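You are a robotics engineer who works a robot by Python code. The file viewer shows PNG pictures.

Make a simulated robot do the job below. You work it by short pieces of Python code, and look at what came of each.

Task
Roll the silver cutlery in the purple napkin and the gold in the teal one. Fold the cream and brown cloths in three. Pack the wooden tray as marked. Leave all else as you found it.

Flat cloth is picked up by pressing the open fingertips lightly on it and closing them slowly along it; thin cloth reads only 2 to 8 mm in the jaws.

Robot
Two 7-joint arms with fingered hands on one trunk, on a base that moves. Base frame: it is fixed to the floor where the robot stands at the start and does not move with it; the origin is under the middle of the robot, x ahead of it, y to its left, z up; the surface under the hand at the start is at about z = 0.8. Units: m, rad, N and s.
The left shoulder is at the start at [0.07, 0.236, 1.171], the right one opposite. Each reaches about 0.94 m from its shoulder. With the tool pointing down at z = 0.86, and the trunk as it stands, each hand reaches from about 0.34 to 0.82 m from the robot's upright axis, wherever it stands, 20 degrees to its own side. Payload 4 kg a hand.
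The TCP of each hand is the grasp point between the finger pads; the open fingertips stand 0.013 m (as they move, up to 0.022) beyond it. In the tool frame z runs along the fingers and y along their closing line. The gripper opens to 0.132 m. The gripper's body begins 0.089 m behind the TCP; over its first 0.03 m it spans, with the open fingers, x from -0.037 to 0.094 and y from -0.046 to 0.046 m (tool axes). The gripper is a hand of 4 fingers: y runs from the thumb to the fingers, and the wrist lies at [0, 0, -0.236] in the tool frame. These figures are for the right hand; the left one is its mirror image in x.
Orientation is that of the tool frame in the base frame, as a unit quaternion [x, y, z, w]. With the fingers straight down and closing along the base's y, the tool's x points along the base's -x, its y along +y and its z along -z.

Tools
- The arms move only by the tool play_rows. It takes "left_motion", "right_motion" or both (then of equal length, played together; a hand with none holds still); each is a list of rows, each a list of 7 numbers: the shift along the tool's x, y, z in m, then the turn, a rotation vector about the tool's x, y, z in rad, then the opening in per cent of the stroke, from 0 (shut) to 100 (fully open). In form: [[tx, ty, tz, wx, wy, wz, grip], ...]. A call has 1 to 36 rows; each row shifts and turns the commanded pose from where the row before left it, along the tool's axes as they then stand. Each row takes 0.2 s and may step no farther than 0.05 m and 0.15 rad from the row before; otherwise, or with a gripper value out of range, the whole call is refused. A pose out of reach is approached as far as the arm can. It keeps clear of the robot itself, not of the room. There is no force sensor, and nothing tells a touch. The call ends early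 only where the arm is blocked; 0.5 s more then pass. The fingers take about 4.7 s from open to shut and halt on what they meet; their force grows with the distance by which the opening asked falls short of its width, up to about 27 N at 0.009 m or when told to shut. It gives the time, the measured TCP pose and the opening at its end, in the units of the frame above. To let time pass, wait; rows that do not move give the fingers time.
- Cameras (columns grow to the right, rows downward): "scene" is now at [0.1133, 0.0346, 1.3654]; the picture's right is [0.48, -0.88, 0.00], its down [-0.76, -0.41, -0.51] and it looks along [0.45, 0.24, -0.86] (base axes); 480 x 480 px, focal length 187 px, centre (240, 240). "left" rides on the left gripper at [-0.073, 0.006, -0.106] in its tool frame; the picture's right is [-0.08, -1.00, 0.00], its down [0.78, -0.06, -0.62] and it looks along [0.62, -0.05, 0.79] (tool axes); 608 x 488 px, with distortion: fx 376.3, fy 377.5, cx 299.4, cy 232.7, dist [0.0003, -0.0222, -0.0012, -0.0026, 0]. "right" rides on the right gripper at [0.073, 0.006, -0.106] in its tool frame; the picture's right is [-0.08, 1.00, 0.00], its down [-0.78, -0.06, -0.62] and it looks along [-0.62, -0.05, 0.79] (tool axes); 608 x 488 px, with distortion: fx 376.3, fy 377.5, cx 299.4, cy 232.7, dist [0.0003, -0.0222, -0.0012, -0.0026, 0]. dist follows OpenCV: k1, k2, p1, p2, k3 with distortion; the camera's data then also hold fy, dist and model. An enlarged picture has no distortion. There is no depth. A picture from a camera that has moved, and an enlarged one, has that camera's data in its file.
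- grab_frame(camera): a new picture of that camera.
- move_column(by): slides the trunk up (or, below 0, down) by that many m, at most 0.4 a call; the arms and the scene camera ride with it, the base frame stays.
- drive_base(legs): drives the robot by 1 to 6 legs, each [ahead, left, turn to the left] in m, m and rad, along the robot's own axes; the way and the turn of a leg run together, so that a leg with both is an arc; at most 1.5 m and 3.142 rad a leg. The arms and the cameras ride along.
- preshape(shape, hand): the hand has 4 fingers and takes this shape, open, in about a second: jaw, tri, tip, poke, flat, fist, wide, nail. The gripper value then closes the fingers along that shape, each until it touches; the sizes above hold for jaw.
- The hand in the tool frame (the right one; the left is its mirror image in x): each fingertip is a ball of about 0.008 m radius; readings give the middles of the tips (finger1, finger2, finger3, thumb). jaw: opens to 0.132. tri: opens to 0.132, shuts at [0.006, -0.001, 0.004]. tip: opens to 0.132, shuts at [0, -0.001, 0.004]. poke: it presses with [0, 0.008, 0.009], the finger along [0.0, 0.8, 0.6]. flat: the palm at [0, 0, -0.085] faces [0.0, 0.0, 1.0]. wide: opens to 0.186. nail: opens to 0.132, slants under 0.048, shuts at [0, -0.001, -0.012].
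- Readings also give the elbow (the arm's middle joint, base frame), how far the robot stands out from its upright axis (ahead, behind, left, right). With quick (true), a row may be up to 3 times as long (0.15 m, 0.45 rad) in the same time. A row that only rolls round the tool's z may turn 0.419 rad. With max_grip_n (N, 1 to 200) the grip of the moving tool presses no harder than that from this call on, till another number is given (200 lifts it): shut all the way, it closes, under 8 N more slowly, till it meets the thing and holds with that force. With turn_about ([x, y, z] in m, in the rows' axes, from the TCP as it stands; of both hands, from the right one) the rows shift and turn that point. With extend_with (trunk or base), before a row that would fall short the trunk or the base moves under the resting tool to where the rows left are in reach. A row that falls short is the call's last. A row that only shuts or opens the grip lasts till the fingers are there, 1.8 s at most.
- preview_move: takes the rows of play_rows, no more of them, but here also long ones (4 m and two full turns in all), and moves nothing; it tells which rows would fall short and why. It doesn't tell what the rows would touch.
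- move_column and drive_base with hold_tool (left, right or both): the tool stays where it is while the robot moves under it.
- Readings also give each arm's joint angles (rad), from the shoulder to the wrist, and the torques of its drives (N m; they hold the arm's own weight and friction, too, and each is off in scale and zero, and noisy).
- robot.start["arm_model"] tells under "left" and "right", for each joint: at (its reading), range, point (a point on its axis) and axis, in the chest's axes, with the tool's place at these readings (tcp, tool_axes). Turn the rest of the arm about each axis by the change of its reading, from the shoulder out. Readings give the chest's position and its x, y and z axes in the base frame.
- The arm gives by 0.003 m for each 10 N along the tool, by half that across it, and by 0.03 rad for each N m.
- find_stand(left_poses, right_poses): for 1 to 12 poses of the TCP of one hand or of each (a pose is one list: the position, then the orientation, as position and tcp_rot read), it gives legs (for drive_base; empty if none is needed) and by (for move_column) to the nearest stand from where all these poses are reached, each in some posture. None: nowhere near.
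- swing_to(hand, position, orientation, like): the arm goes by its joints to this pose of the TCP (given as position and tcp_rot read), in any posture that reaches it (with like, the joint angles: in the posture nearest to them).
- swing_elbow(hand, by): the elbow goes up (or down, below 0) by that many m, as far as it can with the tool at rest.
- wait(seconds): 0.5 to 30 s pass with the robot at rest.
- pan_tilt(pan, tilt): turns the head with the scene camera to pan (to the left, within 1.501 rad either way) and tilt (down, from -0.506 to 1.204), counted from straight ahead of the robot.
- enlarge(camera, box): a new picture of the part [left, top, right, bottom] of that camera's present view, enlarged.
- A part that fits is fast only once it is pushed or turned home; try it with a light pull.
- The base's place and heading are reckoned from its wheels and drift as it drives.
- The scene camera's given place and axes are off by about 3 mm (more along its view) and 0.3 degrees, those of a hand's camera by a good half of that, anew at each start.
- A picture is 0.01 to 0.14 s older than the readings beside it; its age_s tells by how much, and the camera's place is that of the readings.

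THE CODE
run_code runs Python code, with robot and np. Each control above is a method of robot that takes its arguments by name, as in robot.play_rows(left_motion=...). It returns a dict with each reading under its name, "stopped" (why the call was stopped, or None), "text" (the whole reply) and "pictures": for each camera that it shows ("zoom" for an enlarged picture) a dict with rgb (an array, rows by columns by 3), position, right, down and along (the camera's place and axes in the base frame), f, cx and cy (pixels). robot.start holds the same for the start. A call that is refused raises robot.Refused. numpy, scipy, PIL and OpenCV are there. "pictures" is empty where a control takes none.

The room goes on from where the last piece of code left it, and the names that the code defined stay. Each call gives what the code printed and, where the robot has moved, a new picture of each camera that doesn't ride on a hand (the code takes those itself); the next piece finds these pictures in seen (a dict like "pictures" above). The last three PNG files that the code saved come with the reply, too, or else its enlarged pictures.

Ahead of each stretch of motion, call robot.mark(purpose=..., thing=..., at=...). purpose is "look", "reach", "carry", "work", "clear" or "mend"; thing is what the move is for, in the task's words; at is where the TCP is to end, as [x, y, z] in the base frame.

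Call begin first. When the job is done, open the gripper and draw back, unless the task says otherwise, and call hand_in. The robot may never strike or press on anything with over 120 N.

Request:
begin()

```text
The code runs in /workdir/runs/start0.
time: 0.0
left_position: [0.3916, 0.4041, 0.9318]
left_tcp_rot: [-0.001, 1.0, -0.001, 0.004]
left_grip_width: 0.1318
left_shape: jaw
left_fingertips: [[-0.023, 0.0743, 0.0048], [-0.0001, 0.0747, 0.0049], [0.0228, 0.0732, 0.0051], [0.0002, -0.0758, 0.0034]]
left_joint angles: [-0.243, 2.122, 0.159, 2.225, -1.131, 0.337, -2.295]
left_joint torques: [9.43, 7.1, 5.27, -2.94, -0.16, -0.15, 0.02]
left_elbow: [0.1451, 0.529, 1.3439]
right_position: [0.4843, 0.0062, 0.9861]
right_tcp_rot: [-0.001, 1.0, -0.003, -0.003]
right_grip_width: 0.1319
right_shape: jaw
right_fingertips: [[0.0237, 0.0731, 0.0044], [-0.0001, 0.0734, 0.0043], [-0.0233, 0.0746, 0.0054], [-0.0003, -0.0747, 0.0043]]
right_joint angles: [2.138, 0.154, -1.888, 1.716, -1.271, 0.524, 1.548]
right_joint torques: [18.74, 1.48, 6.23, -3.69, -0.01, -0.01, 0.03]
right_elbow: [0.369, -0.259, 1.35]
trunk travel left (down, up): [-0.65, 0.29]
robot x, y, heading: [0.0036, 0.0004, -0.004]
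stands out: [0.53, 0.29, 0.62, 0.32]
chest position: [0.0033, 0.002, 1.1705]
chest axes: [[1.0, 0.0, -0.003], [0.0, 1.0, -0.0016], [0.003, 0.0016, 1.0]]
head pan, tilt: [0.499, 1.035]
at 0 s; pictures: scene
```

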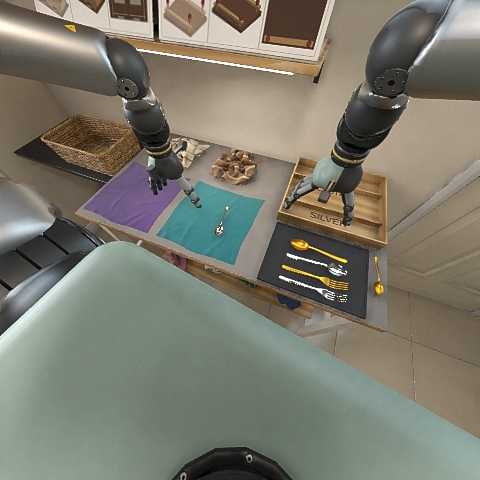

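```python
print(robot.start.keys())
print(robot.start['arm_model'])
for k,v in robot.start['pictures']['scene'].items():
    if k!='rgb': print(k,v)
from PIL import Image
import os
print(os.getcwd(), os.listdir('.'))
def save(p,name,scale=1):
    im=Image.fromarray(np.asarray(p['rgb']).astype(np.uint8))
    if scale!=1: im=im.resize((int(im.width*scale),int(im.height*scale)),Image.LANCZOS)
    im.save(name)
r=robot.enlarge(camera='scene',box=[60,100,280,320]); save(r['pictures']['zoom'],'a.png'); print(r['text'])
r=robot.enlarge(camera='scene',box=[230,140,420,330]); save(r['pictures']['zoom'],'b.png')
r=robot.enlarge(camera='scene',box=[100,0,340,120]); save(r['pictures']['zoom'],'c.png')
print(r['pictures']['zoom']['rgb'].shape)
```

```text
dict_keys(['stopped', 'text', 'time', 'left_position', 'left_tcp_rot', 'left_grip_width', 'left_shape', 'left_fingertips', 'left_joint angles', 'left_joint torques', 'left_elbow', 'right_position', 'right_tcp_rot', 'right_grip_width', 'right_shape', 'right_fingertips', 'right_joint angles', 'right_joint torques', 'right_elbow', 'trunk travel left (down, up)', 'robot x, y, heading', 'stands out', 'chest position', 'chest axes', 'head pan, tilt', 'pictures', 'arm_model'])
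{'left': {'at': [-0.24278, 2.12145, 0.15848, 2.2246, -1.1315, 0.33598, -2.29493], 'range': [[-1.15192, 2.96706], [-0.40143, 2.56563], [-2.56563, 2.56563], [0.03491, 2.51327], [-1.46608, 1.46608], [-2.00713, 2.00713], [-3.00197, 3.00197]], 'point': [[0.0665, 0.1604, 0.0007], [0.0665, 0.2336, 0.0009], [0.0794, 0.3223, 0.054], [0.1407, 0.5268, 0.1746], [0.362, 0.383, 0.0754], [0.3825, 0.4004, 0.0016], [0.3832, 0.4005, -0.0534]], 'axis': [[0.0, -1.0, -0.0016], [0.9714, 0.0004, -0.2375], [-0.1243, -0.8513, -0.5097], [-0.0466, 0.5181, -0.8541], [-0.7014, -0.6257, -0.3413], [-0.6635, 0.7481, -0.0079], [-0.0144, -0.0022, 0.9999]], 'slides': [False, False, False, False, False, False, False], 'tcp': [0.3859, 0.4009, -0.2347], 'tool_axes': [[-0.9999, -0.0014, -0.0144], [-0.0014, 1.0, 0.0022], [0.0144, 0.0022, -0.9999]]}, 'right': {'at': [2.13855, 0.15341, -1.8888, 1.71601, -1.27095, 0.52412, 1.54828], 'range': [[-1.15192, 2.96706], [-0.40143, 2.56563], [-2.56563, 2.56563], [0.03491, 2.51327], [-1.46608, 1.46608], [-2.00713, 2.00713], [-3.00197, 3.00197]], 'point': [[0.0665, -0.1641, 0.0002], [0.0665, -0.2374, 0.0001], [0.1531, -0.2534, 0.0557], [0.3645, -0.2613, 0.1797], [0.4386, 0.0047, 0.1231], [0.478, 0.0037, 0.0552], [0.478, 0.0035, 0.0002]], 'axis': [[0.0, -1.0, -0.0016], [0.5402, 0.0014, -0.8415], [0.8316, -0.1537, 0.5336], [-0.4729, 0.3076, 0.8257], [0.865, -0.0163, 0.5015], [0.0206, 0.9998, -0.003], [0.0013, -0.003, -1.0]], 'slides': [False, False, False, False, False, False, False], 'tcp': [0.4783, 0.003, -0.1812], 'tool_axes': [[-1.0, -0.0019, -0.0013], [-0.0019, 1.0, -0.003], [0.0013, -0.003, -1.0]]}}
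position [0.1133 0.0346 1.3654]
right [ 0.4794 -0.8776  0.    ]
down [-0.7558 -0.4129 -0.5083]
along [ 0.446   0.2437 -0.8612]
f 186.8
cx 240.0
cy 240.0
age_s 0.049
/workdir/runs/start0 ['now.json', '.link', '.new', '.mark', '.shown', 'printed.txt', 'pics']
2.18 times; it has an f, cx and cy of its own
(480, 480, 3)
at 0 s; pictures: a.png, b.png, c.png
```

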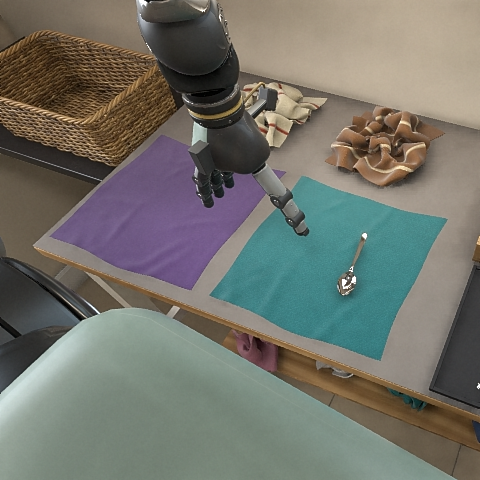

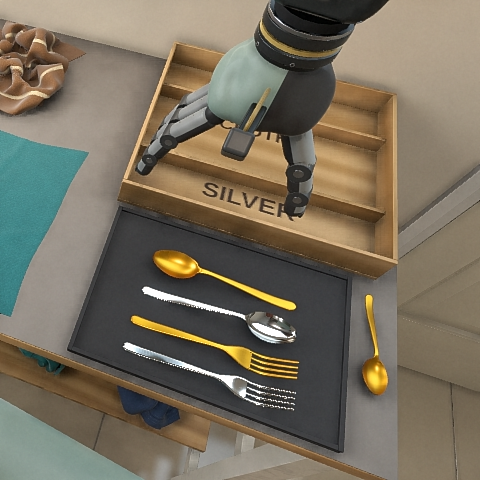

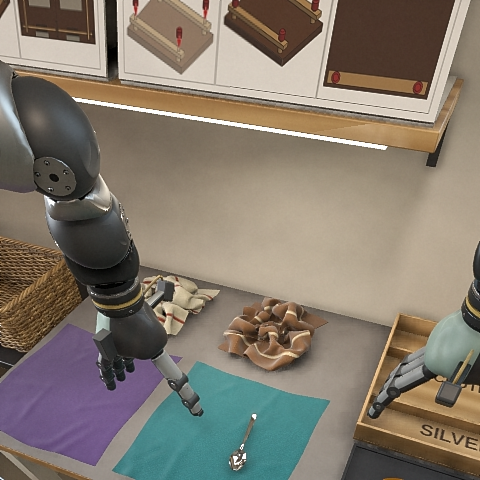

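```python
r=robot.grab_frame(camera='left'); L0=r['pictures']['left']; save(L0,'a.png',1.5)
r=robot.grab_frame(camera='right'); R0=r['pictures']['right']; save(R0,'b.png',1.5)
for P in (L0,R0):
    print({k:v for k,v in P.items() if k!='rgb'})
r=robot.enlarge(camera='scene',box=[280,150,400,270]); save(r['pictures']['zoom'],'c.png',2)
print({k:v for k,v in r['pictures']['zoom'].items() if k!='rgb'})
print(os.listdir('pics'))
```

```text
{'position': array([0.464 , 0.4097, 1.0395]), 'right': array([ 0.0798, -0.9968,  0.0024]), 'down': array([-0.7908, -0.0619,  0.6088]), 'along': array([-0.6068, -0.0504, -0.7933]), 'f': 376.3, 'cx': 299.4, 'cy': 232.7, 'fy': 377.5, 'dist': array([ 0.0003, -0.0222, -0.0012, -0.0026,  0.    ]), 'model': 'radial', 'age_s': 0.037}
{'position': array([0.4114, 0.0132, 1.0922]), 'right': array([ 0.0748,  0.9972, -0.0071]), 'down': array([ 0.7869, -0.0546,  0.6147]), 'along': array([ 0.6125, -0.0515, -0.7888]), 'f': 376.3, 'cx': 299.4, 'cy': 232.7, 'fy': 377.5, 'dist': array([ 0.0003, -0.0222, -0.0012, -0.0026,  0.    ]), 'model': 'radial', 'age_s': 0.047}
{'position': array([0.1133, 0.0346, 1.3654]), 'right': array([ 0.4794, -0.8776,  0.    ]), 'down': array([-0.7558, -0.4129, -0.5083]), 'along': array([ 0.446 ,  0.2437, -0.8612]), 'f': 747.2, 'cx': -160.0, 'cy': 360.0, 'age_s': 0.049}
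['001_scene.png', '007_zoom.json', '004_zoom.png', '000_scene.png', '003_zoom.json', '000_left.json', '000_left.png', '002_zoom.json', '000_scene.json', '007_zoom.png', '000_right.png', '006_right.json', '004_zoom.json', '005_left.json', '006_right.png', '005_left.png', '003_zoom.png', '002_zoom.png', '001_scene.json', '000_right.json']
at 0 s; pictures: a.png, b.png, c.png
```

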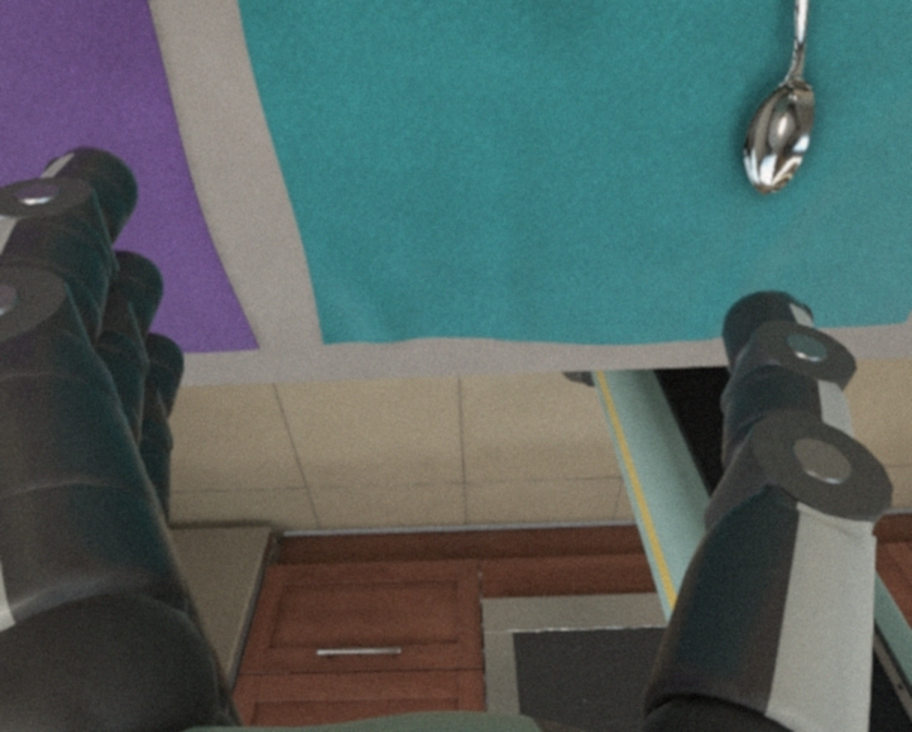

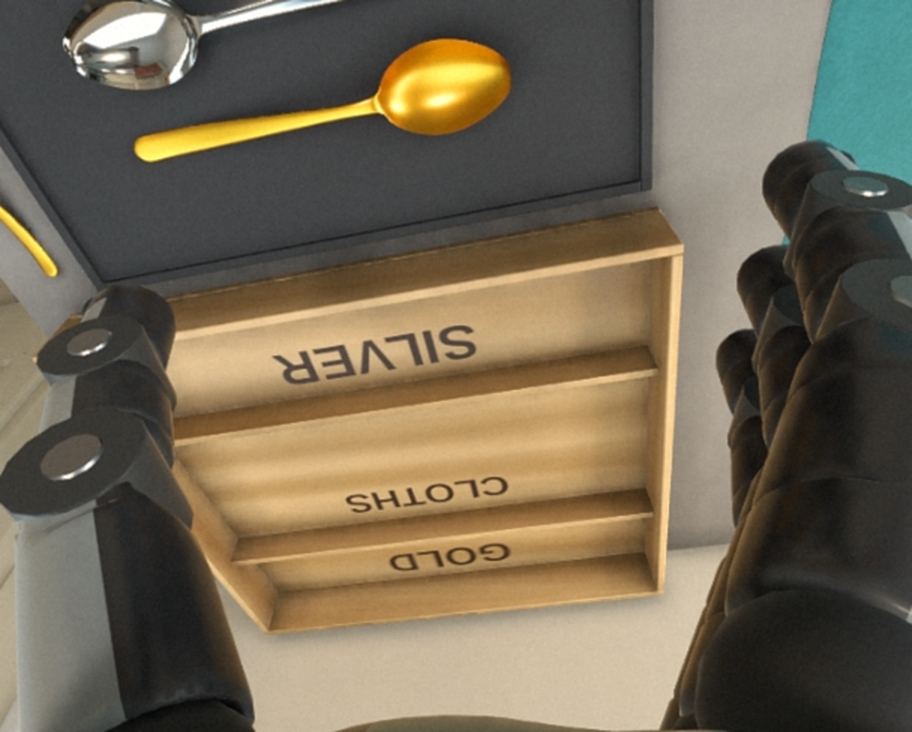

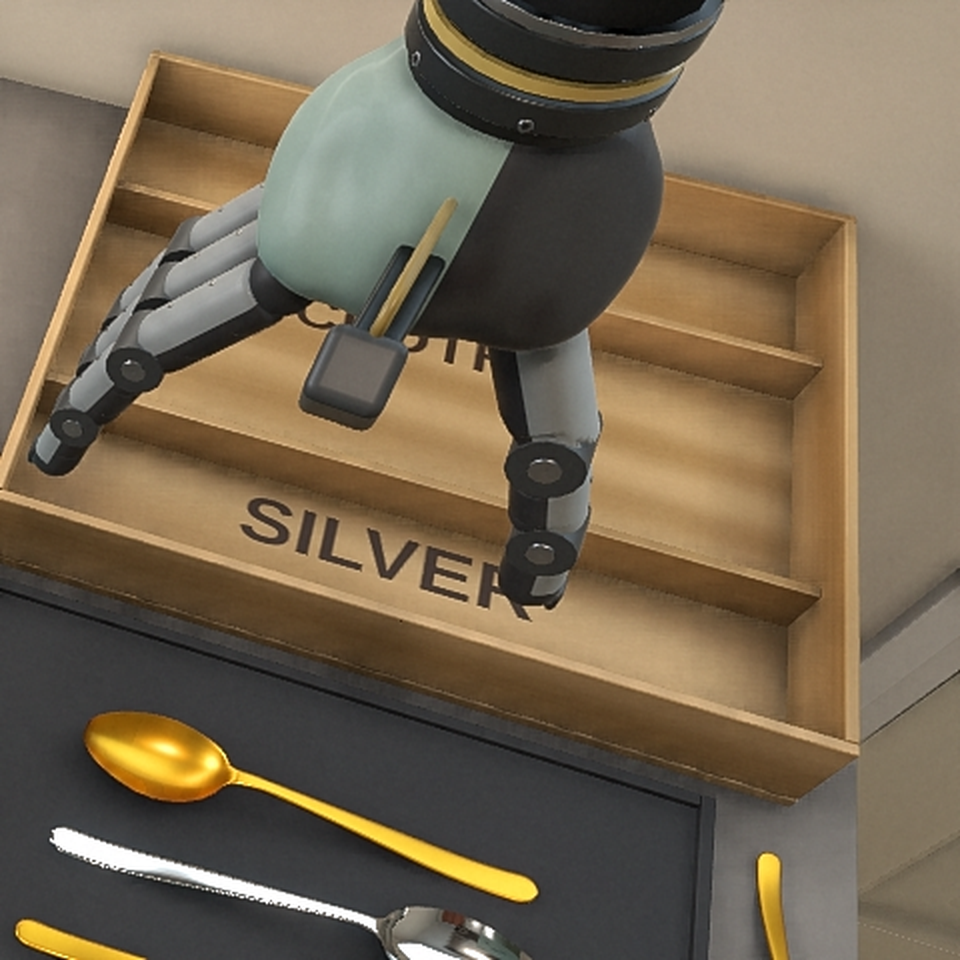

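```python
import cv2
from scipy.spatial.transform import Rotation as Rot
def ray(P,u,v):
    x=(u-P['cx'])/P['f']; y=(v-P['cy'])/P.get('fy',P['f'])
    if 'dist' in P and P['dist'] is not None:
        K=np.array([[P['f'],0,P['cx']],[0,P.get('fy',P['f']),P['cy']],[0,0,1.]])
        x,y=cv2.undistortPoints(np.array([[[u,v]]],float),K,np.array(P['dist'],float))[0,0]
    d=x*np.array(P['right'])+y*np.array(P['down'])+np.array(P['along'])
    return np.array(P['position']),d/np.linalg.norm(d)
def onz(P,u,v,z):
    o,d=ray(P,u,v); return o+d*(z-o[2])/d[2]
def proj(P,X):
    X=np.asarray(X,float); D=X-np.array(P['position'])
    a=D@np.array(P['along']); x=D@np.array(P['right'])/a; y=D@np.array(P['down'])/a
    if 'dist' in P and P['dist'] is not None:
        k1,k2,p1,p2,k3=P['dist']; r2=x*x+y*y; rad=1+k1*r2+k2*r2**2+k3*r2**3
        x,y=x*rad+2*p1*x*y+p2*(r2+2*x*x), y*rad+p1*(r2+2*y*y)+2*p2*x*y
        a=np.where(r2>2.0,-1,a)
    u=P['cx']+P['f']*x; v=P['cy']+P.get('fy',P['f'])*y
    return np.where(a>0,u,-1e4),np.where(a>0,v,-1e4)
def tri(obs):
    A=np.zeros((3,3));b=np.zeros(3)
    rs=[ray(*o) for o in obs]
    for o,d in rs:
        M=np.eye(3)-np.outer(d,d);A+=M;b+=M@o
    X=np.linalg.solve(A,b)
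    return X,[float(np.linalg.norm(np.cross(X-o,d))) for o,d in rs]
def ortho(Ps,xr,yr,z,res=0.001,grid=0.05,name=None):
    # image up = +x, image left = +y
    xs=np.arange(xr[1],xr[0],-res); ys=np.arange(yr[1],yr[0],-res)
    X,Y=np.meshgrid(xs,ys,indexing='ij'); W=np.stack([X,Y,np.full_like(X,z)],-1)
    out=np.zeros(X.shape+(3,),np.uint8)
    if isinstance(Ps,dict): Ps=[Ps]
    for P in Ps:
        u,v=proj(P,W); im=np.asarray(P['rgb']).astype(np.uint8)
        m=(u>=0)&(v>=0)&(u<=im.shape[1]-1)&(v<=im.shape[0]-1)
        o=cv2.remap(im,u.astype(np.float32),v.astype(np.float32),cv2.INTER_CUBIC,borderMode=cv2.BORDER_REPLICATE)
        out[m]=o[m]
    raw=out.copy()
    if grid:
        ov=out.copy()
        for gx in np.arange(np.ceil(xr[0]/grid)*grid,xr[1],grid):
            i=int(round((xr[1]-gx)/res)); cv2.line(ov,(0,i),(out.shape[1],i),(255,255,255),1)
        for gy in np.arange(np.ceil(yr[0]/grid)*grid,yr[1],grid):
            j=int(round((yr[1]-gy)/res)); cv2.line(ov,(j,0),(j,out.shape[0]),(255,255,255),1)
        out=cv2.addWeighted(ov,0.3,out,0.7,0)
        for gx in np.arange(np.ceil(xr[0]/grid)*grid,xr[1],grid):
            i=int(round((xr[1]-gx)/res)); cv2.putText(out,'%.2f'%gx,(2,i-2),cv2.FONT_HERSHEY_SIMPLEX,0.42,(255,255,0),1,cv2.LINE_AA)
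        for gy in np.arange(np.ceil(yr[0]/grid)*grid,yr[1],grid):
            j=int(round((yr[1]-gy)/res)); cv2.putText(out,'%.2f'%gy,(j+2,12),cv2.FONT_HERSHEY_SIMPLEX,0.42,(255,255,0),1,cv2.LINE_AA)
    if name: Image.fromarray(out).save(name)
    return raw
def tiles(xr,yr,z,size=80,cam='scene'):
    S=robot.grab_frame(camera=cam)['pictures'][cam]
    xs=np.linspace(xr[0],xr[1],40); ys=np.linspace(yr[0],yr[1],40)
    X,Y=np.meshgrid(xs,ys); u,v=proj(S,np.stack([X,Y,np.full_like(X,z)],-1))
    H,Wd=S['rgb'].shape[:2]
    m=(u>=0)&(v>=0)&(u<Wd)&(v<H); u=u[m]; v=v[m]
    st=size-4; u0=max(0,int(u.min())-2); v0=max(0,int(v.min())-2)
    cells=sorted(set(zip(((u-u0)//st).astype(int),((v-v0)//st).astype(int))))
    Ps=[S]
    for a,b in cells:
        l=int(min(u0+a*st,Wd-size)); t=int(min(v0+b*st,H-size))
        Ps.append(robot.enlarge(camera=cam,box=[l,t,l+size,t+size])['pictures']['zoom'])
    return Ps
T0=tiles((0.2,0.85),(-0.35,0.9),0.8)
print(len(T0))
ortho(T0,(0.2,0.85),(-0.35,0.9),0.8,res=0.0009,name='a.png');
```

```text
17
at 0 s; pictures: a.png
```

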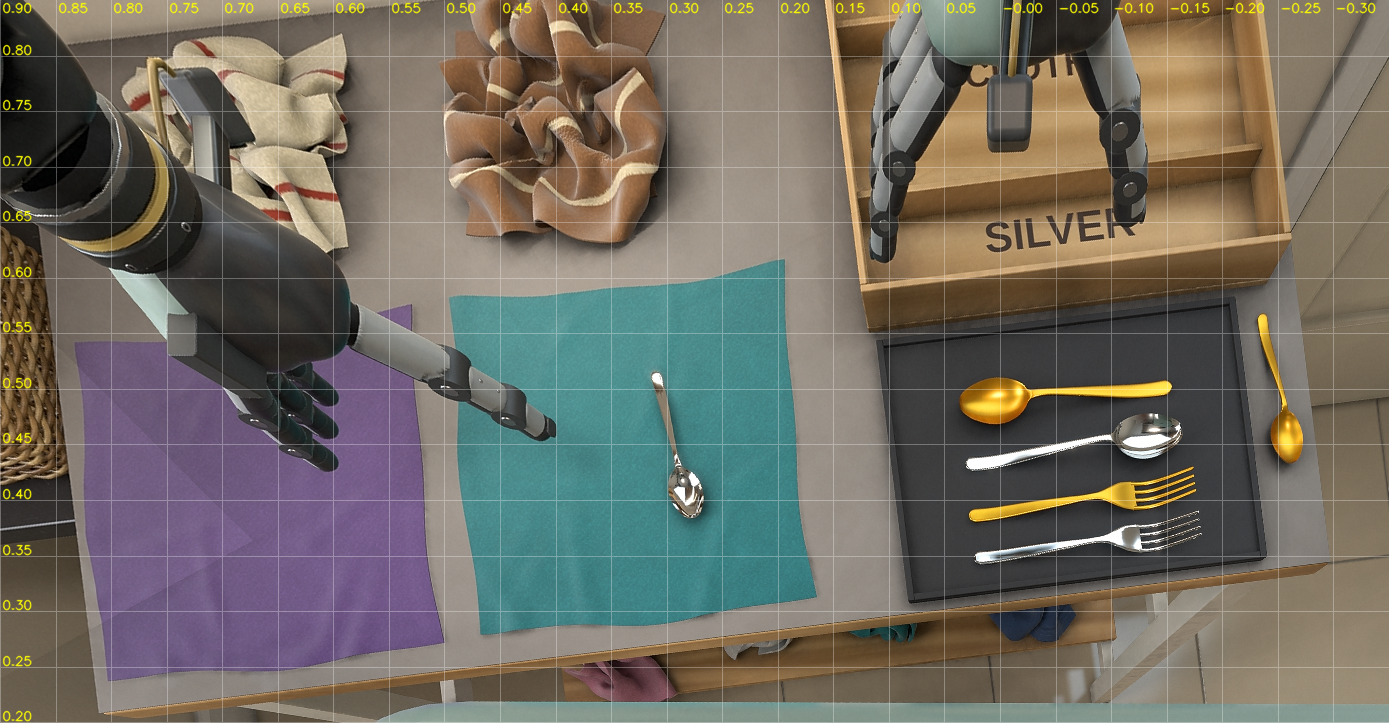

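```python
S0=T0[0]
def om(j,i,xr=(0.2,0.85),yr=(-0.35,0.9),z=0.8,res=0.0009): return np.array([xr[1]-i*res,yr[1]-j*res,z])
def sob(X,S=None):
    S=S or S0
    u,v=proj(S,X); return (S,float(u),float(v))
def h(P,u,v,s=1.5): return (P,(u+0.5)/s-0.5,(v+0.5)/s-0.5)
print('teal corner',tri([sob(om(481,634)),h(L0,324,343)]))
print('purple corner',tri([sob(om(443,642)),h(L0,258,348)]))
print('tea spoon tip',tri([sob(om(690,518)),h(L0,765,193)]))
print('gold spoon handle end',tri([sob(om(1172,386)),h(R0,135,149)]))
print('gold spoon tip',tri([sob(om(960,402)),h(R0,511,80)]))
print('tray near left top',tri([sob(om(862,287)),h(R0,683,246)]))
print('tray near left bottom',tri([sob(om(869,331)),h(R0,658,208)]))
print('dark tray far left',tri([sob(om(877,340)),h(R0,651,190)]))
print('gold tea handle end',tri([sob(om(1262,314)),h(R0,54,276)]))
ortho(T0,(0.45,1.05),(-0.35,0.95),0.8,res=0.001,name='a.png');
r=robot.enlarge(camera='scene',box=[150,120,230,200]); save(r['pictures']['zoom'],'b.png',2)
r=robot.enlarge(camera='scene',box=[195,130,275,210]); save(r['pictures']['zoom'],'c.png',2)
```

```text
teal corner (array([0.2794279 , 0.46270556, 0.80203735]), [0.002498472780288828, 0.002498472780288802])
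purple corner (array([0.2724125 , 0.49805691, 0.80059584]), [0.0022789698613992202, 0.002278969861399371])
tea spoon tip (array([0.38053962, 0.27158531, 0.81266731]), [0.0034251635327115257, 0.003425163532711464])
gold spoon handle end (array([ 0.49290908, -0.15001296,  0.81375644]), [0.00020170656492046263, 0.0002017065649204142])
gold spoon tip (array([0.473024  , 0.03506132, 0.82248089]), [0.0009146081159068868, 0.000914608115906879])
tray near left top (array([0.54688395, 0.11473187, 0.85040255]), [0.0021016357222595284, 0.002101635722259461])
tray near left bottom (array([0.54820521, 0.11617954, 0.80320575]), [0.0015883566828898282, 0.0015883566828898033])
dark tray far left (array([0.53374061, 0.10793258, 0.81188716]), [0.0014427797299923207, 0.0014427797299922276])
gold tea handle end (array([ 0.56372564, -0.2336717 ,  0.80493955]), [0.00030288053492236124, 0.00030288053492251346])
at 0 s; pictures: a.png, b.png, c.png
```

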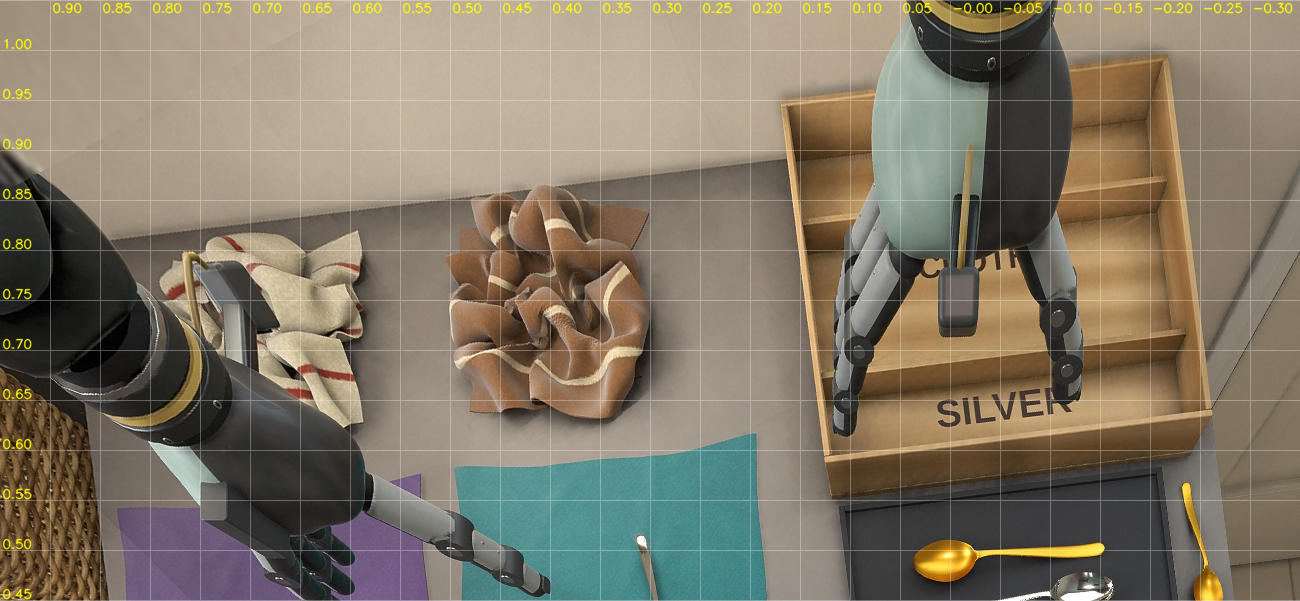

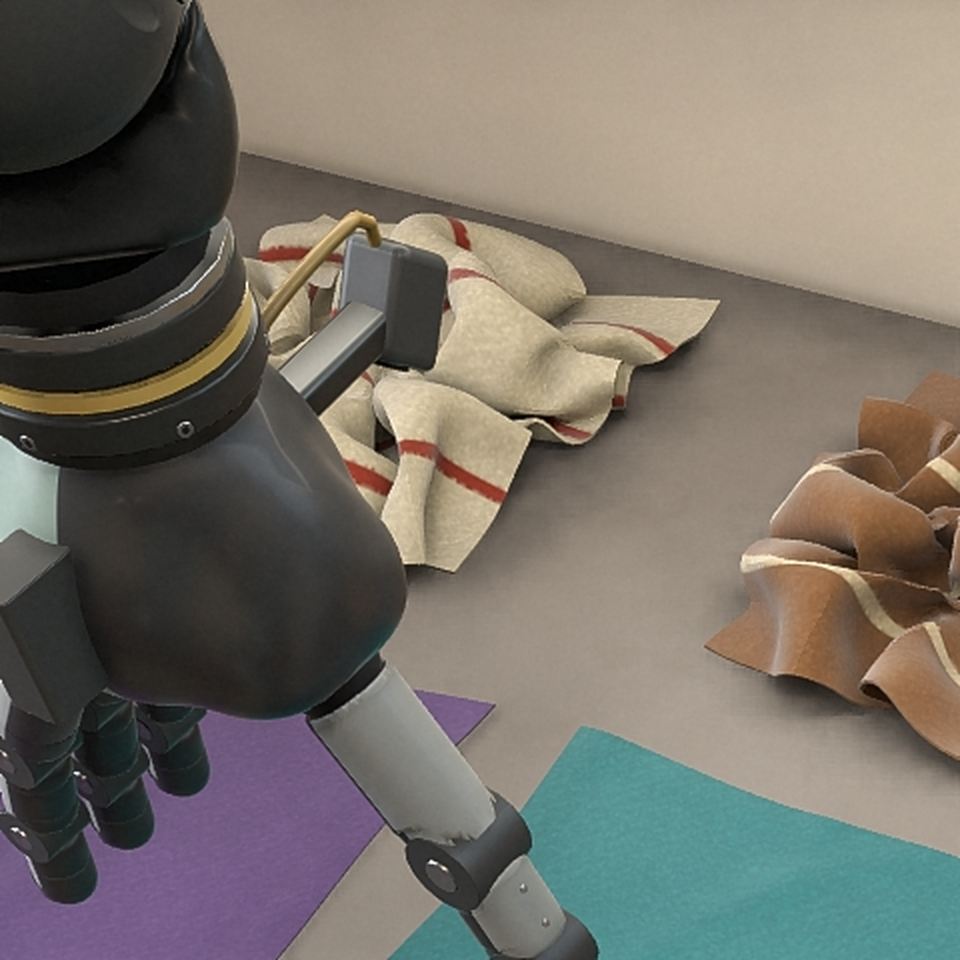

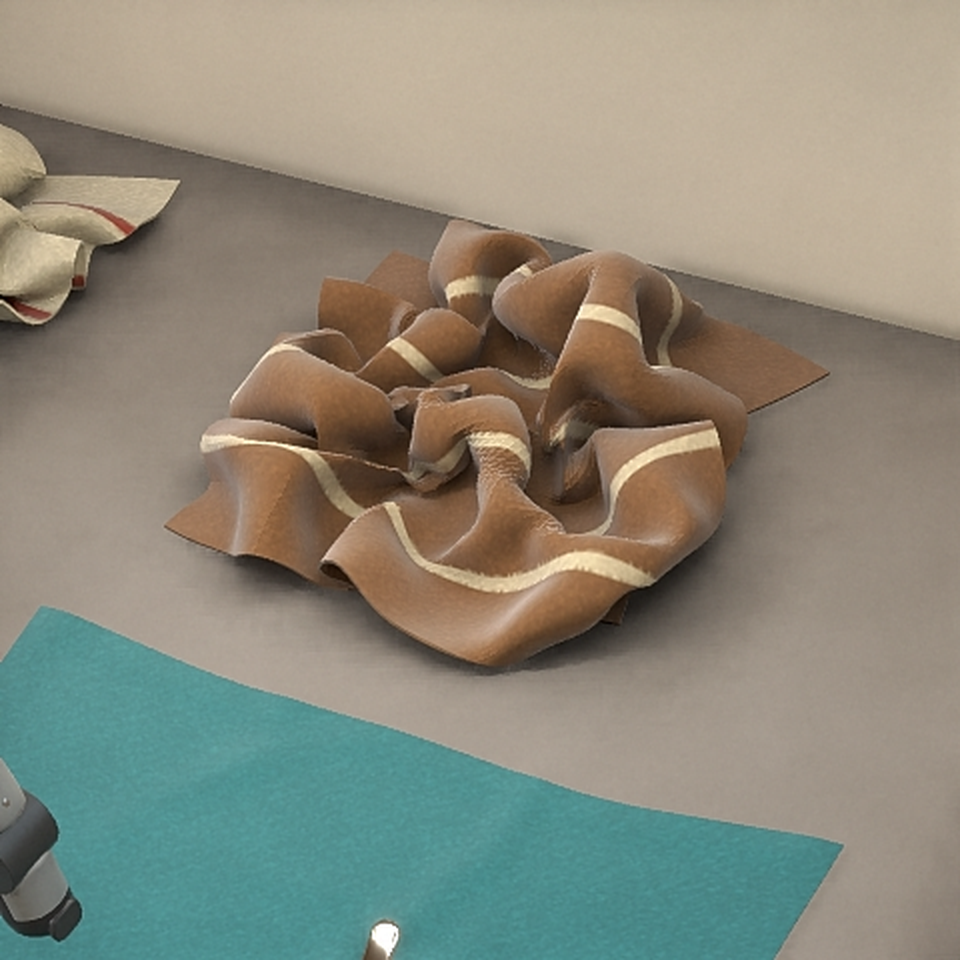

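```python
TH=np.arctan2(0.133,1.105); print(np.degrees(TH))
def Rz(a): return Rot.from_euler('z',a).as_matrix()
RT=Rz(TH)
def B(p): return RT@np.asarray(p,float)      # table -> base
def Tt(p): return RT.T@np.asarray(p,float)   # base -> table
def toT(P):
    Q=dict(P)
    for k in ('position','right','down','along'): Q[k]=Tt(P[k])
    return Q
S0T=toT(S0); R0T=toT(R0); L0T=toT(L0); T0T=[toT(p) for p in T0]
def onu(P,u,v,U):
    o,d=ray(P,u,v); return o+d*(U-o[0])/d[0]
print('wall foot',Tt([0.81,0.885,0.8]),Tt([0.89,0.22,0.8]))
print('bracket',onu(S0T,316,82,0.905),onu(S0T,318,72,0.905))
C=robot.enlarge(camera='scene',box=[260,20,350,110])['pictures']['zoom']; save(C,'b.png',1.5)
# wooden tray rim from right camera
for nm,(a,b) in dict(nl=(683,246),d1l=(656,372),d2l=(651,516),fl=(664,594),fr=(270,632),d2r=(232,564),nr=(36,358)).items():
    print(nm,onz(*h(R0T,a,b),0.85).round(4),onz(*h(R0T,a,b),0.84).round(4))
ortho(T0T,(0.28,0.95),(-0.36,0.2),0.85,res=0.0006,name='a.png');
ortho(T0T,(0.28,0.6),(-0.36,0.1),0.812,res=0.0004,name='c.png',grid=0.02);
```

```text
6.8632186656573495
wall foot [0.90995282 0.78186372 0.8       ] [0.90991238 0.11206897 0.8       ]
bracket [0.905      0.07008103 1.10372619] [0.905      0.07256692 1.12875734]
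nl [0.5549 0.0471 0.85  ] [0.5609 0.0506 0.84  ]
d1l [0.6325 0.0366 0.85  ] [0.6417 0.0396 0.84  ]
d2l [0.7678 0.0371 0.85  ] [0.7826 0.0401 0.84  ]
fl [0.8781 0.0504 0.85  ] [0.8974 0.054  0.84  ]
fr [ 0.8798 -0.2941  0.85  ] [ 0.8992 -0.3048  0.84  ]
d2r [ 0.7702 -0.2806  0.85  ] [ 0.7851 -0.2907  0.84  ]
nr [ 0.558  -0.3007  0.85  ] [ 0.5641 -0.3117  0.84  ]
at 0 s; pictures: b.png, a.png, c.png
```

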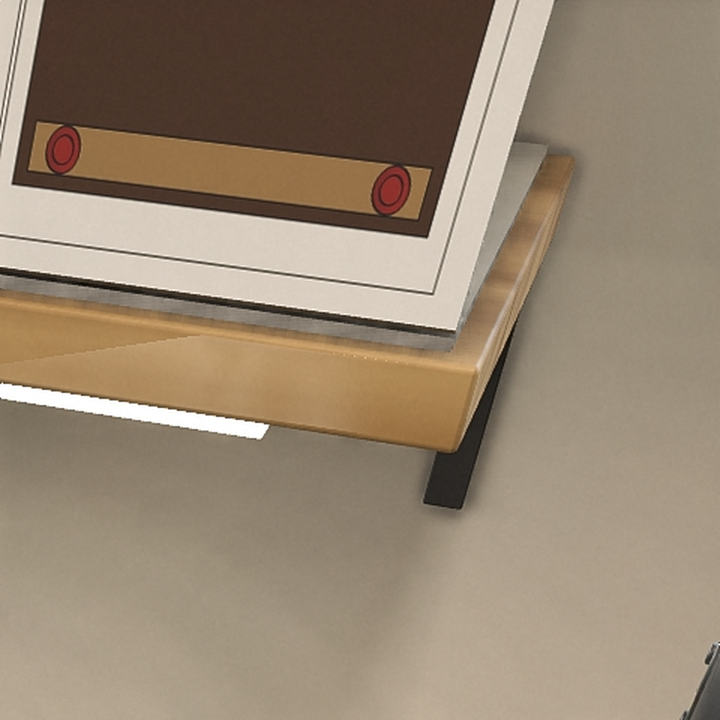

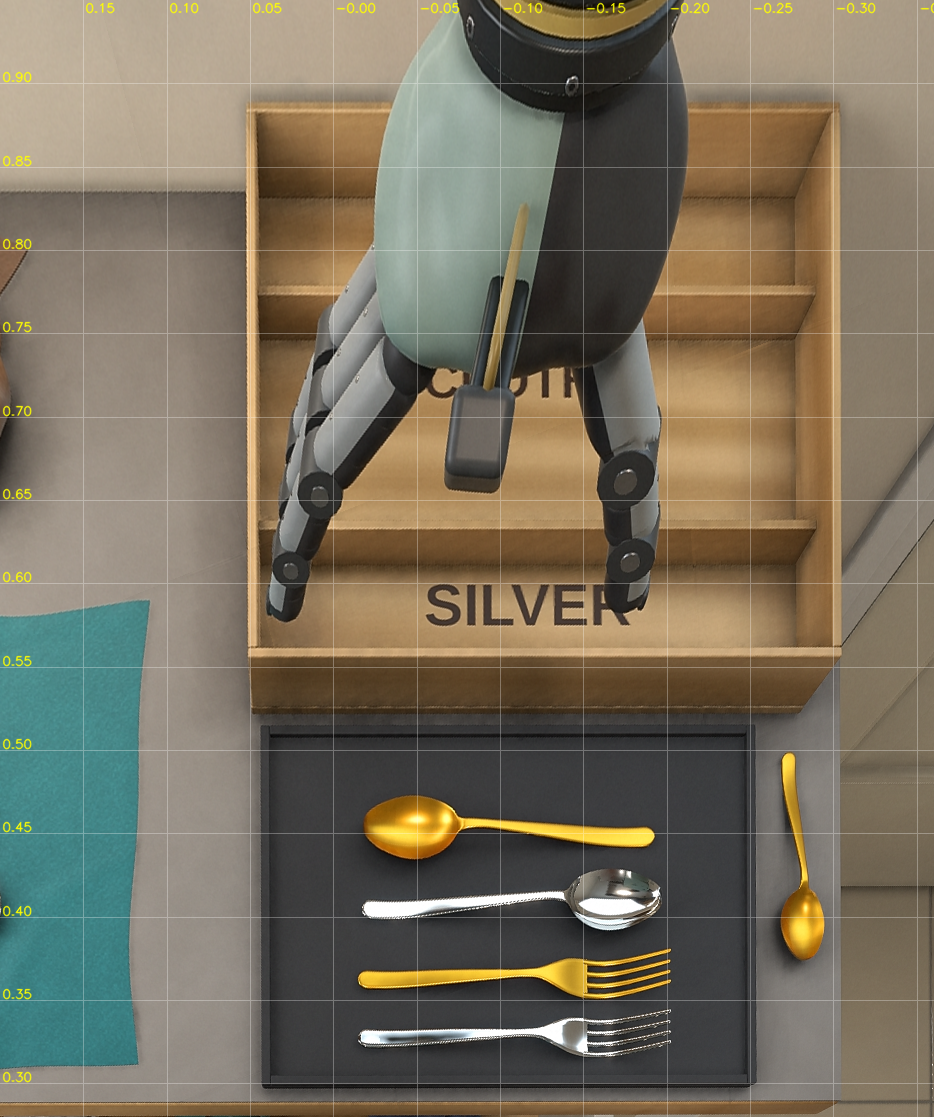

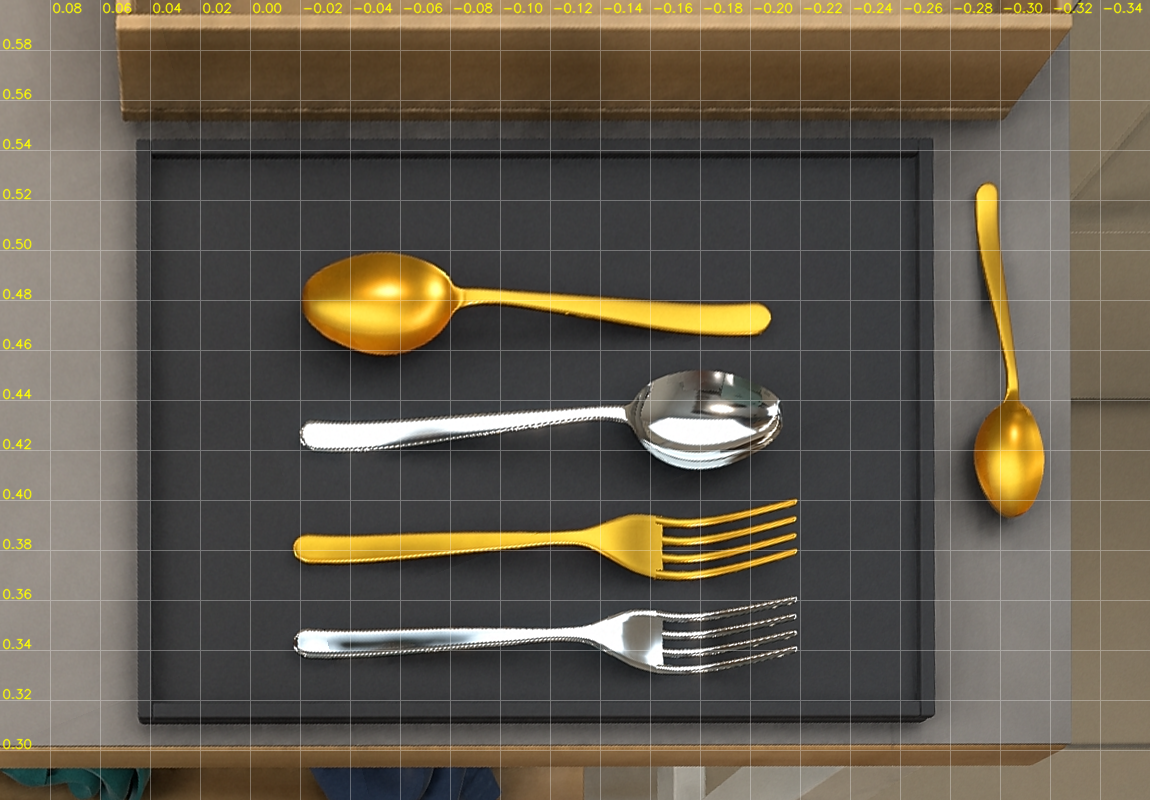

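```python
CT=toT(C)
pw=onu(*h(CT,573,157),0.91); print('shelf top at wall',pw)
print('shelf front top',onz(*h(CT,478,370),pw[2]), onz(*h(CT,0,298),pw[2]))
pf=onz(*h(CT,478,370),pw[2]); print('front bottom',onu(*h(CT,457,452),pf[0]), 'lamp',onu(*h(CT,262,438),pf[0]+0.03))
AM=robot.start['arm_model']
def fk(hand,q,full=False):
    m=AM[hand]; R=np.eye(3); t=np.zeros(3); pts=[];axs=[]
    for i in range(7):
        a=np.array(m['axis'][i]);a=a/np.linalg.norm(a);p=np.array(m['point'][i])
        pts.append(R@p+t);axs.append(R@a)
        Ri=Rot.from_rotvec(a*(q[i]-m['at'][i])).as_matrix()
        t=R@(p-Ri@p)+t; R=R@Ri
    P=R@np.array(m['tcp'])+t; Rt=R@np.array(m['tool_axes']).T
    return (P,Rt,np.array(pts),np.array(axs)) if full else (P,Rt)
def ik(hand,P,R,q0,it=80,marg=0.05):
    lo,hi=np.array(AM[hand]['range']).T; lo=lo+marg; hi=hi-marg; q=np.clip(np.array(q0,float),lo,hi)
    for k in range(it):
        p,r,pts,axs=fk(hand,q,True)
        e=np.r_[P-p,0.3*Rot.from_matrix(R@r.T).as_rotvec()]
        if np.linalg.norm(e)<3e-4: break
        J=np.vstack([np.cross(axs,p-pts).T,0.3*axs.T])
        w=np.ones(7)
        for _ in range(3):
            Jw=J*w; dq=w*(Jw.T@np.linalg.solve(Jw@Jw.T+1e-4*np.eye(6),e))
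            bad=((q<=lo+1e-6)&(dq<0))|((q>=hi-1e-6)&(dq>0))
            if not bad.any(): break
            w[bad]=0
        n=np.abs(dq).max(); dq*=min(1,0.25/max(n,1e-9)); q=np.clip(q+dq,lo,hi)
    return q,float(np.linalg.norm(e))
ST=dict(robot.start)
def upd(r):
    for k,v in r.items():
        if k not in('pictures','text'): ST[k]=v
    if r.get('stopped'): print('STOPPED:',r['stopped'],'|',r['text'][:600])
    return r
def meas(hand):
    return Tt(ST[hand+'_position']), RT.T@Rot.from_quat(ST[hand+'_tcp_rot']).as_matrix()
def chest():
    return Tt(ST['chest position']), RT.T@np.array(ST['chest axes']).T
def tool(yaw=0,pitch=0,roll=0):
    # yaw about z (0: thumb->fingers along +v); then pitch>0 tips the fingers toward +u; roll>0 tips them toward +v  (degrees)
    R=Rz(np.radians(yaw))@np.diag([-1.,1,-1])
    return Rot.from_euler('x',roll,degrees=True).as_matrix()@Rot.from_euler('y',-pitch,degrees=True).as_matrix()@R
def reach(hand,p,R,stand,q0=None):
    # stand=(u,v,z) of chest, heading along +u
    q,e=ik(hand,np.array(p)-np.array(stand),R,q0 if q0 is not None else ST[hand+'_joint angles'])
    pts=fk(hand,q,True)[2]+np.array(stand)
    return q,e,pts
for hand in('left','right'):
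    for yaw in(-90,90):
        for p in([0.34,-0.1,0.81],[0.48,-0.1,0.81],[0.58,0.27,0.81],[0.58,0.61,0.81]):
            q,e,pts=reach(hand,p,tool(yaw),(-0.03,0.15,1.17))
            print(hand,yaw,p,round(e,3),q.round(2),'elb',pts[3].round(2),'wr',pts[4].round(2))
```

```text
shelf top at wall [0.91       0.0607942  1.19965431]
shelf front top [0.70323861 0.05908622 1.19965431] [0.70620393 0.20400283 1.19965431]
front bottom [0.70323861 0.05851701 1.18116645] lamp [0.73323861 0.1213263  1.1678588 ]
left -90 [0.34, -0.1, 0.81] 0.314 [-1.1   2.52  0.98  2.27 -0.52  0.13 -2.95] elb [0.31 0.57 1.29] wr [0.36 0.32 1.17]
left -90 [0.48, -0.1, 0.81] 0.334 [-1.1   2.52  1.01  2.28 -0.54 -0.04 -2.95] elb [0.31 0.57 1.29] wr [0.35 0.31 1.17]
left -90 [0.58, 0.27, 0.81] 0.187 [-1.1   2.52  0.86  2.13 -0.83 -0.11 -2.95] elb [0.31 0.57 1.29] wr [0.4  0.34 1.15]
left -90 [0.58, 0.61, 0.81] 0.164 [-1.1   2.52 -0.25  0.92  0.71  1.2  -2.95] elb [0.3  0.59 1.27] wr [0.5  0.75 1.15]
left 90 [0.34, -0.1, 0.81] 0.319 [-1.1   2.52  1.02  2.29 -0.54  0.09  0.02] elb [0.31 0.57 1.29] wr [0.35 0.31 1.18]
left 90 [0.48, -0.1, 0.81] 0.331 [-1.1   2.52  0.97  2.09 -0.51  0.17 -0.14] elb [0.31 0.57 1.29] wr [0.41 0.33 1.18]
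left 90 [0.58, 0.27, 0.81] 0.111 [-1.1   2.52  0.82  1.83 -0.81  0.2  -0.39] elb [0.31 0.57 1.29] wr [0.47 0.38 1.16]
left 90 [0.58, 0.61, 0.81] 0.01 [-1.1   2.52  0.31  1.29 -0.67  0.59 -0.86] elb [0.31 0.58 1.28] wr [0.54 0.58 1.12]
right -90 [0.34, -0.1, 0.81] 0.0 [ 1.84  0.95 -2.09  2.32 -1.25 -0.08  2.89] elb [ 0.26 -0.35  1.22] wr [ 0.35 -0.1   1.12]
right -90 [0.48, -0.1, 0.81] 0.0 [ 1.81  0.74 -2.07  1.81 -1.21  0.09  2.61] elb [ 0.31 -0.3   1.22] wr [ 0.47 -0.1   1.12]
right -90 [0.58, 0.27, 0.81] 0.04 [ 1.73 -0.35 -2.29  0.82 -1.07  0.65  2.85] elb [0.35 0.05 1.2 ] wr [0.52 0.26 1.11]
right -90 [0.58, 0.61, 0.81] 0.327 [ 1.44 -0.35 -1.71  0.78 -1.42  0.21  2.67] elb [0.35 0.06 1.12] wr [0.49 0.3  1.08]
right 90 [0.34, -0.1, 0.81] 0.0 [ 2.06  0.84 -2.38  2.33 -1.04 -0.04 -0.22] elb [ 0.27 -0.33  1.27] wr [ 0.34 -0.1   1.12]
right 90 [0.48, -0.1, 0.81] 0.0 [ 2.05  0.59 -2.46  1.85 -0.89  0.22 -0.41] elb [ 0.31 -0.27  1.29] wr [ 0.46 -0.09  1.12]
right 90 [0.58, 0.27, 0.81] 0.036 [ 1.61 -0.35 -2.06  0.64 -1.32  0.46 -0.53] elb [0.35 0.06 1.17] wr [0.54 0.26 1.11]
right 90 [0.58, 0.61, 0.81] 0.289 [ 1.45 -0.35 -1.72  0.85 -1.32  0.19 -0.39] elb [0.35 0.06 1.13] wr [0.48 0.31 1.09]
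at 0 s; pictures: none, as the robot has not moved
```

```python
rng=np.random.default_rng(0)
QN={'right':np.array([1.9,0.7,-2.1,1.9,-1.1,0.1,-0.3])}
# mirror posture for the left arm
p,r,pts,_=fk('right',QN['right'],True); Mi=np.diag([1,-1,1.])
best=[]
import itertools
for s in itertools.product([1,-1],repeat=4):
    q=QN['right']*np.array([1,1,s[0],1,s[1],s[2],s[3]])
    p2,r2,pts2,_=fk('left',q,True)
    best.append((np.linalg.norm(p2-Mi@p)+np.linalg.norm(pts2[3]-Mi@pts[3]),s,r2.round(2)))
best.sort(key=lambda t:t[0]); print(best[:2], (Mi@r).round(2))
s=best[0][1]; QN['left']=QN['right']*np.array([1,1,s[0],1,s[1],s[2],s[3]])
for st in [(-0.05,0.10,1.17),(-0.05,0.15,1.17),(-0.05,0.2,1.17)]:
  print(st)
  for hand,yaw,p in [('left',90,[0.345,-0.11,0.81]),('left',90,[0.42,-0.11,0.81]),('left',90,[0.40,0.61,0.81]),('left',0,[0.47,0.25,0.81]),('left',180,[0.47,0.25,0.81]),
                   ('right',90,[0.38,-0.11,0.81]),('right',90,[0.47,-0.09,0.81]),('right',0,[0.46,-0.3,0.81]),('right',180,[0.46,-0.3,0.81]),('right',90,[0.40,0.27,0.81])]:
    q,e,pts=reach(hand,p,tool(yaw),st,QN[hand])
    print(' ',hand,yaw,p,round(e,3),q.round(2),'elb',pts[3].round(2))
```

```text
[(np.float64(0.006697552433780938), (1, 1, 1, 1), array([[ 0.1 , -0.99,  0.08],
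       [-0.99, -0.1 , -0.07],
       [ 0.08, -0.07, -0.99]])), (np.float64(0.006718664243718397), (1, 1, 1, -1), array([[ 0.64, -0.76,  0.08],
       [-0.76, -0.64, -0.07],
       [ 0.1 , -0.01, -0.99]]))] [[-0.1  -0.99  0.08]
 [ 0.99 -0.1  -0.07]
 [-0.08 -0.07 -0.99]]
(-0.05, 0.1, 1.17)
  left 90 [0.345, -0.11, 0.81] 0.011 [ 1.55 -0.35 -1.7   1.29 -1.42  0.02  0.07] elb [0.33 0.18 1.16]
  left 90 [0.42, -0.11, 0.81] 0.019 [ 1.53 -0.35 -1.69  1.04 -1.42  0.02 -0.17] elb [0.33 0.18 1.15]
  left 90 [0.4, 0.61, 0.81] 0.0 [ 2.08  1.27 -2.38  1.68 -1.24  0.11 -1.2 ] elb [0.13 0.66 1.21]
  left 0 [0.47, 0.25, 0.81] 0.0 [ 1.95  0.41 -2.29  1.78 -0.96  0.23 -1.83] elb [0.33 0.45 1.27]
  left 180 [0.47, 0.25, 0.81] 0.0 [ 1.72  0.52 -1.94  1.73 -1.26  0.08  1.19] elb [0.33 0.48 1.21]
  right 90 [0.38, -0.11, 0.81] 0.0 [ 1.88  0.73 -2.14  2.12 -1.15  0.02 -0.24] elb [ 0.28 -0.35  1.24]
  right 90 [0.47, -0.09, 0.81] 0.0 [ 1.85  0.56 -2.13  1.77 -1.12  0.15 -0.39] elb [ 0.32 -0.3   1.24]
  right 0 [0.46, -0.3, 0.81] 0.0 [ 1.85  1.02 -2.13  1.68 -1.24  0.11  0.64] elb [ 0.22 -0.42  1.21]
  right 180 [0.46, -0.3, 0.81] 0.0 [ 2.08  0.9  -2.52  1.72 -1.01  0.23 -2.4 ] elb [ 0.23 -0.4   1.26]
  right 90 [0.4, 0.27, 0.81] 0.0 [ 1.74 -0.34 -1.96  1.26 -1.19  0.28  0.05] elb [0.33 0.01 1.21]
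(-0.05, 0.15, 1.17)
  left 90 [0.345, -0.11, 0.81] 0.044 [ 1.47 -0.35 -1.62  1.26 -1.42 -0.09  0.03] elb [0.33 0.23 1.14]
  left 90 [0.42, -0.11, 0.81] 0.052 [ 1.46 -0.35 -1.58  1.04 -1.42 -0.11 -0.19] elb [0.33 0.23 1.14]
  left 90 [0.4, 0.61, 0.81] 0.0 [ 2.06  1.22 -2.36  1.8  -1.22  0.09 -1.04] elb [0.15 0.7  1.22]
  left 0 [0.47, 0.25, 0.81] 0.0 [ 1.92  0.29 -2.25  1.73 -0.96  0.25 -1.74] elb [0.34 0.46 1.27]
  left 180 [0.47, 0.25, 0.81] 0.0 [ 1.7   0.4  -1.91  1.67 -1.27  0.09  1.27] elb [0.35 0.49 1.2 ]
  right 90 [0.38, -0.11, 0.81] 0.0 [ 1.92  0.86 -2.2   2.12 -1.16  0.02 -0.38] elb [ 0.25 -0.34  1.24]
  right 90 [0.47, -0.09, 0.81] 0.0 [ 1.87  0.67 -2.17  1.78 -1.12  0.15 -0.5 ] elb [ 0.3  -0.28  1.24]
  right 0 [0.46, -0.3, 0.81] 0.0 [ 1.87  1.07 -2.16  1.6  -1.24  0.13  0.5 ] elb [ 0.2  -0.38  1.21]
  right 180 [0.46, -0.3, 0.81] 0.0 [ 2.08  0.98 -2.52  1.63 -1.05  0.25 -2.55] elb [ 0.21 -0.37  1.25]
  right 90 [0.4, 0.27, 0.81] 0.0 [ 1.75 -0.19 -1.95  1.45 -1.18  0.22  0.08] elb [0.35 0.01 1.22]
(-0.05, 0.2, 1.17)
  left 90 [0.345, -0.11, 0.81] 0.079 [ 1.39 -0.35 -1.54  1.23 -1.42 -0.2  -0.02] elb [0.33 0.28 1.12]
  left 90 [0.42, -0.11, 0.81] 0.087 [ 1.38 -0.35 -1.47  1.04 -1.42 -0.24 -0.23] elb [0.33 0.28 1.11]
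  left 90 [0.4, 0.61, 0.81] 0.0 [ 2.03  1.15 -2.33  1.9  -1.2   0.07 -0.88] elb [0.17 0.74 1.22]
  left 0 [0.47, 0.25, 0.81] 0.0 [ 1.91  0.17 -2.22  1.66 -0.96  0.28 -1.67] elb [0.35 0.47 1.27]
  left 180 [0.47, 0.25, 0.81] 0.0 [ 1.68  0.27 -1.88  1.6  -1.29  0.1   1.32] elb [0.36 0.5  1.2 ]
  right 90 [0.38, -0.11, 0.81] 0.0 [ 1.96  0.99 -2.25  2.1  -1.17  0.02 -0.53] elb [ 0.22 -0.31  1.23]
  right 90 [0.47, -0.09, 0.81] 0.0 [ 1.9   0.77 -2.22  1.77 -1.13  0.15 -0.61] elb [ 0.27 -0.26  1.24]
  right 0 [0.46, -0.3, 0.81] 0.0 [ 1.88  1.11 -2.2   1.48 -1.24  0.17  0.36] elb [ 0.19 -0.34  1.21]
  right 180 [0.46, -0.3, 0.81] 0.0 [ 2.07  1.03 -2.51  1.52 -1.08  0.27 -2.7 ] elb [ 0.2  -0.33  1.24]
  right 90 [0.4, 0.27, 0.81] 0.0 [ 1.76 -0.04 -1.95  1.61 -1.17  0.18  0.08] elb [0.36 0.01 1.22]
at 0 s; pictures: none, as the robot has not moved
```

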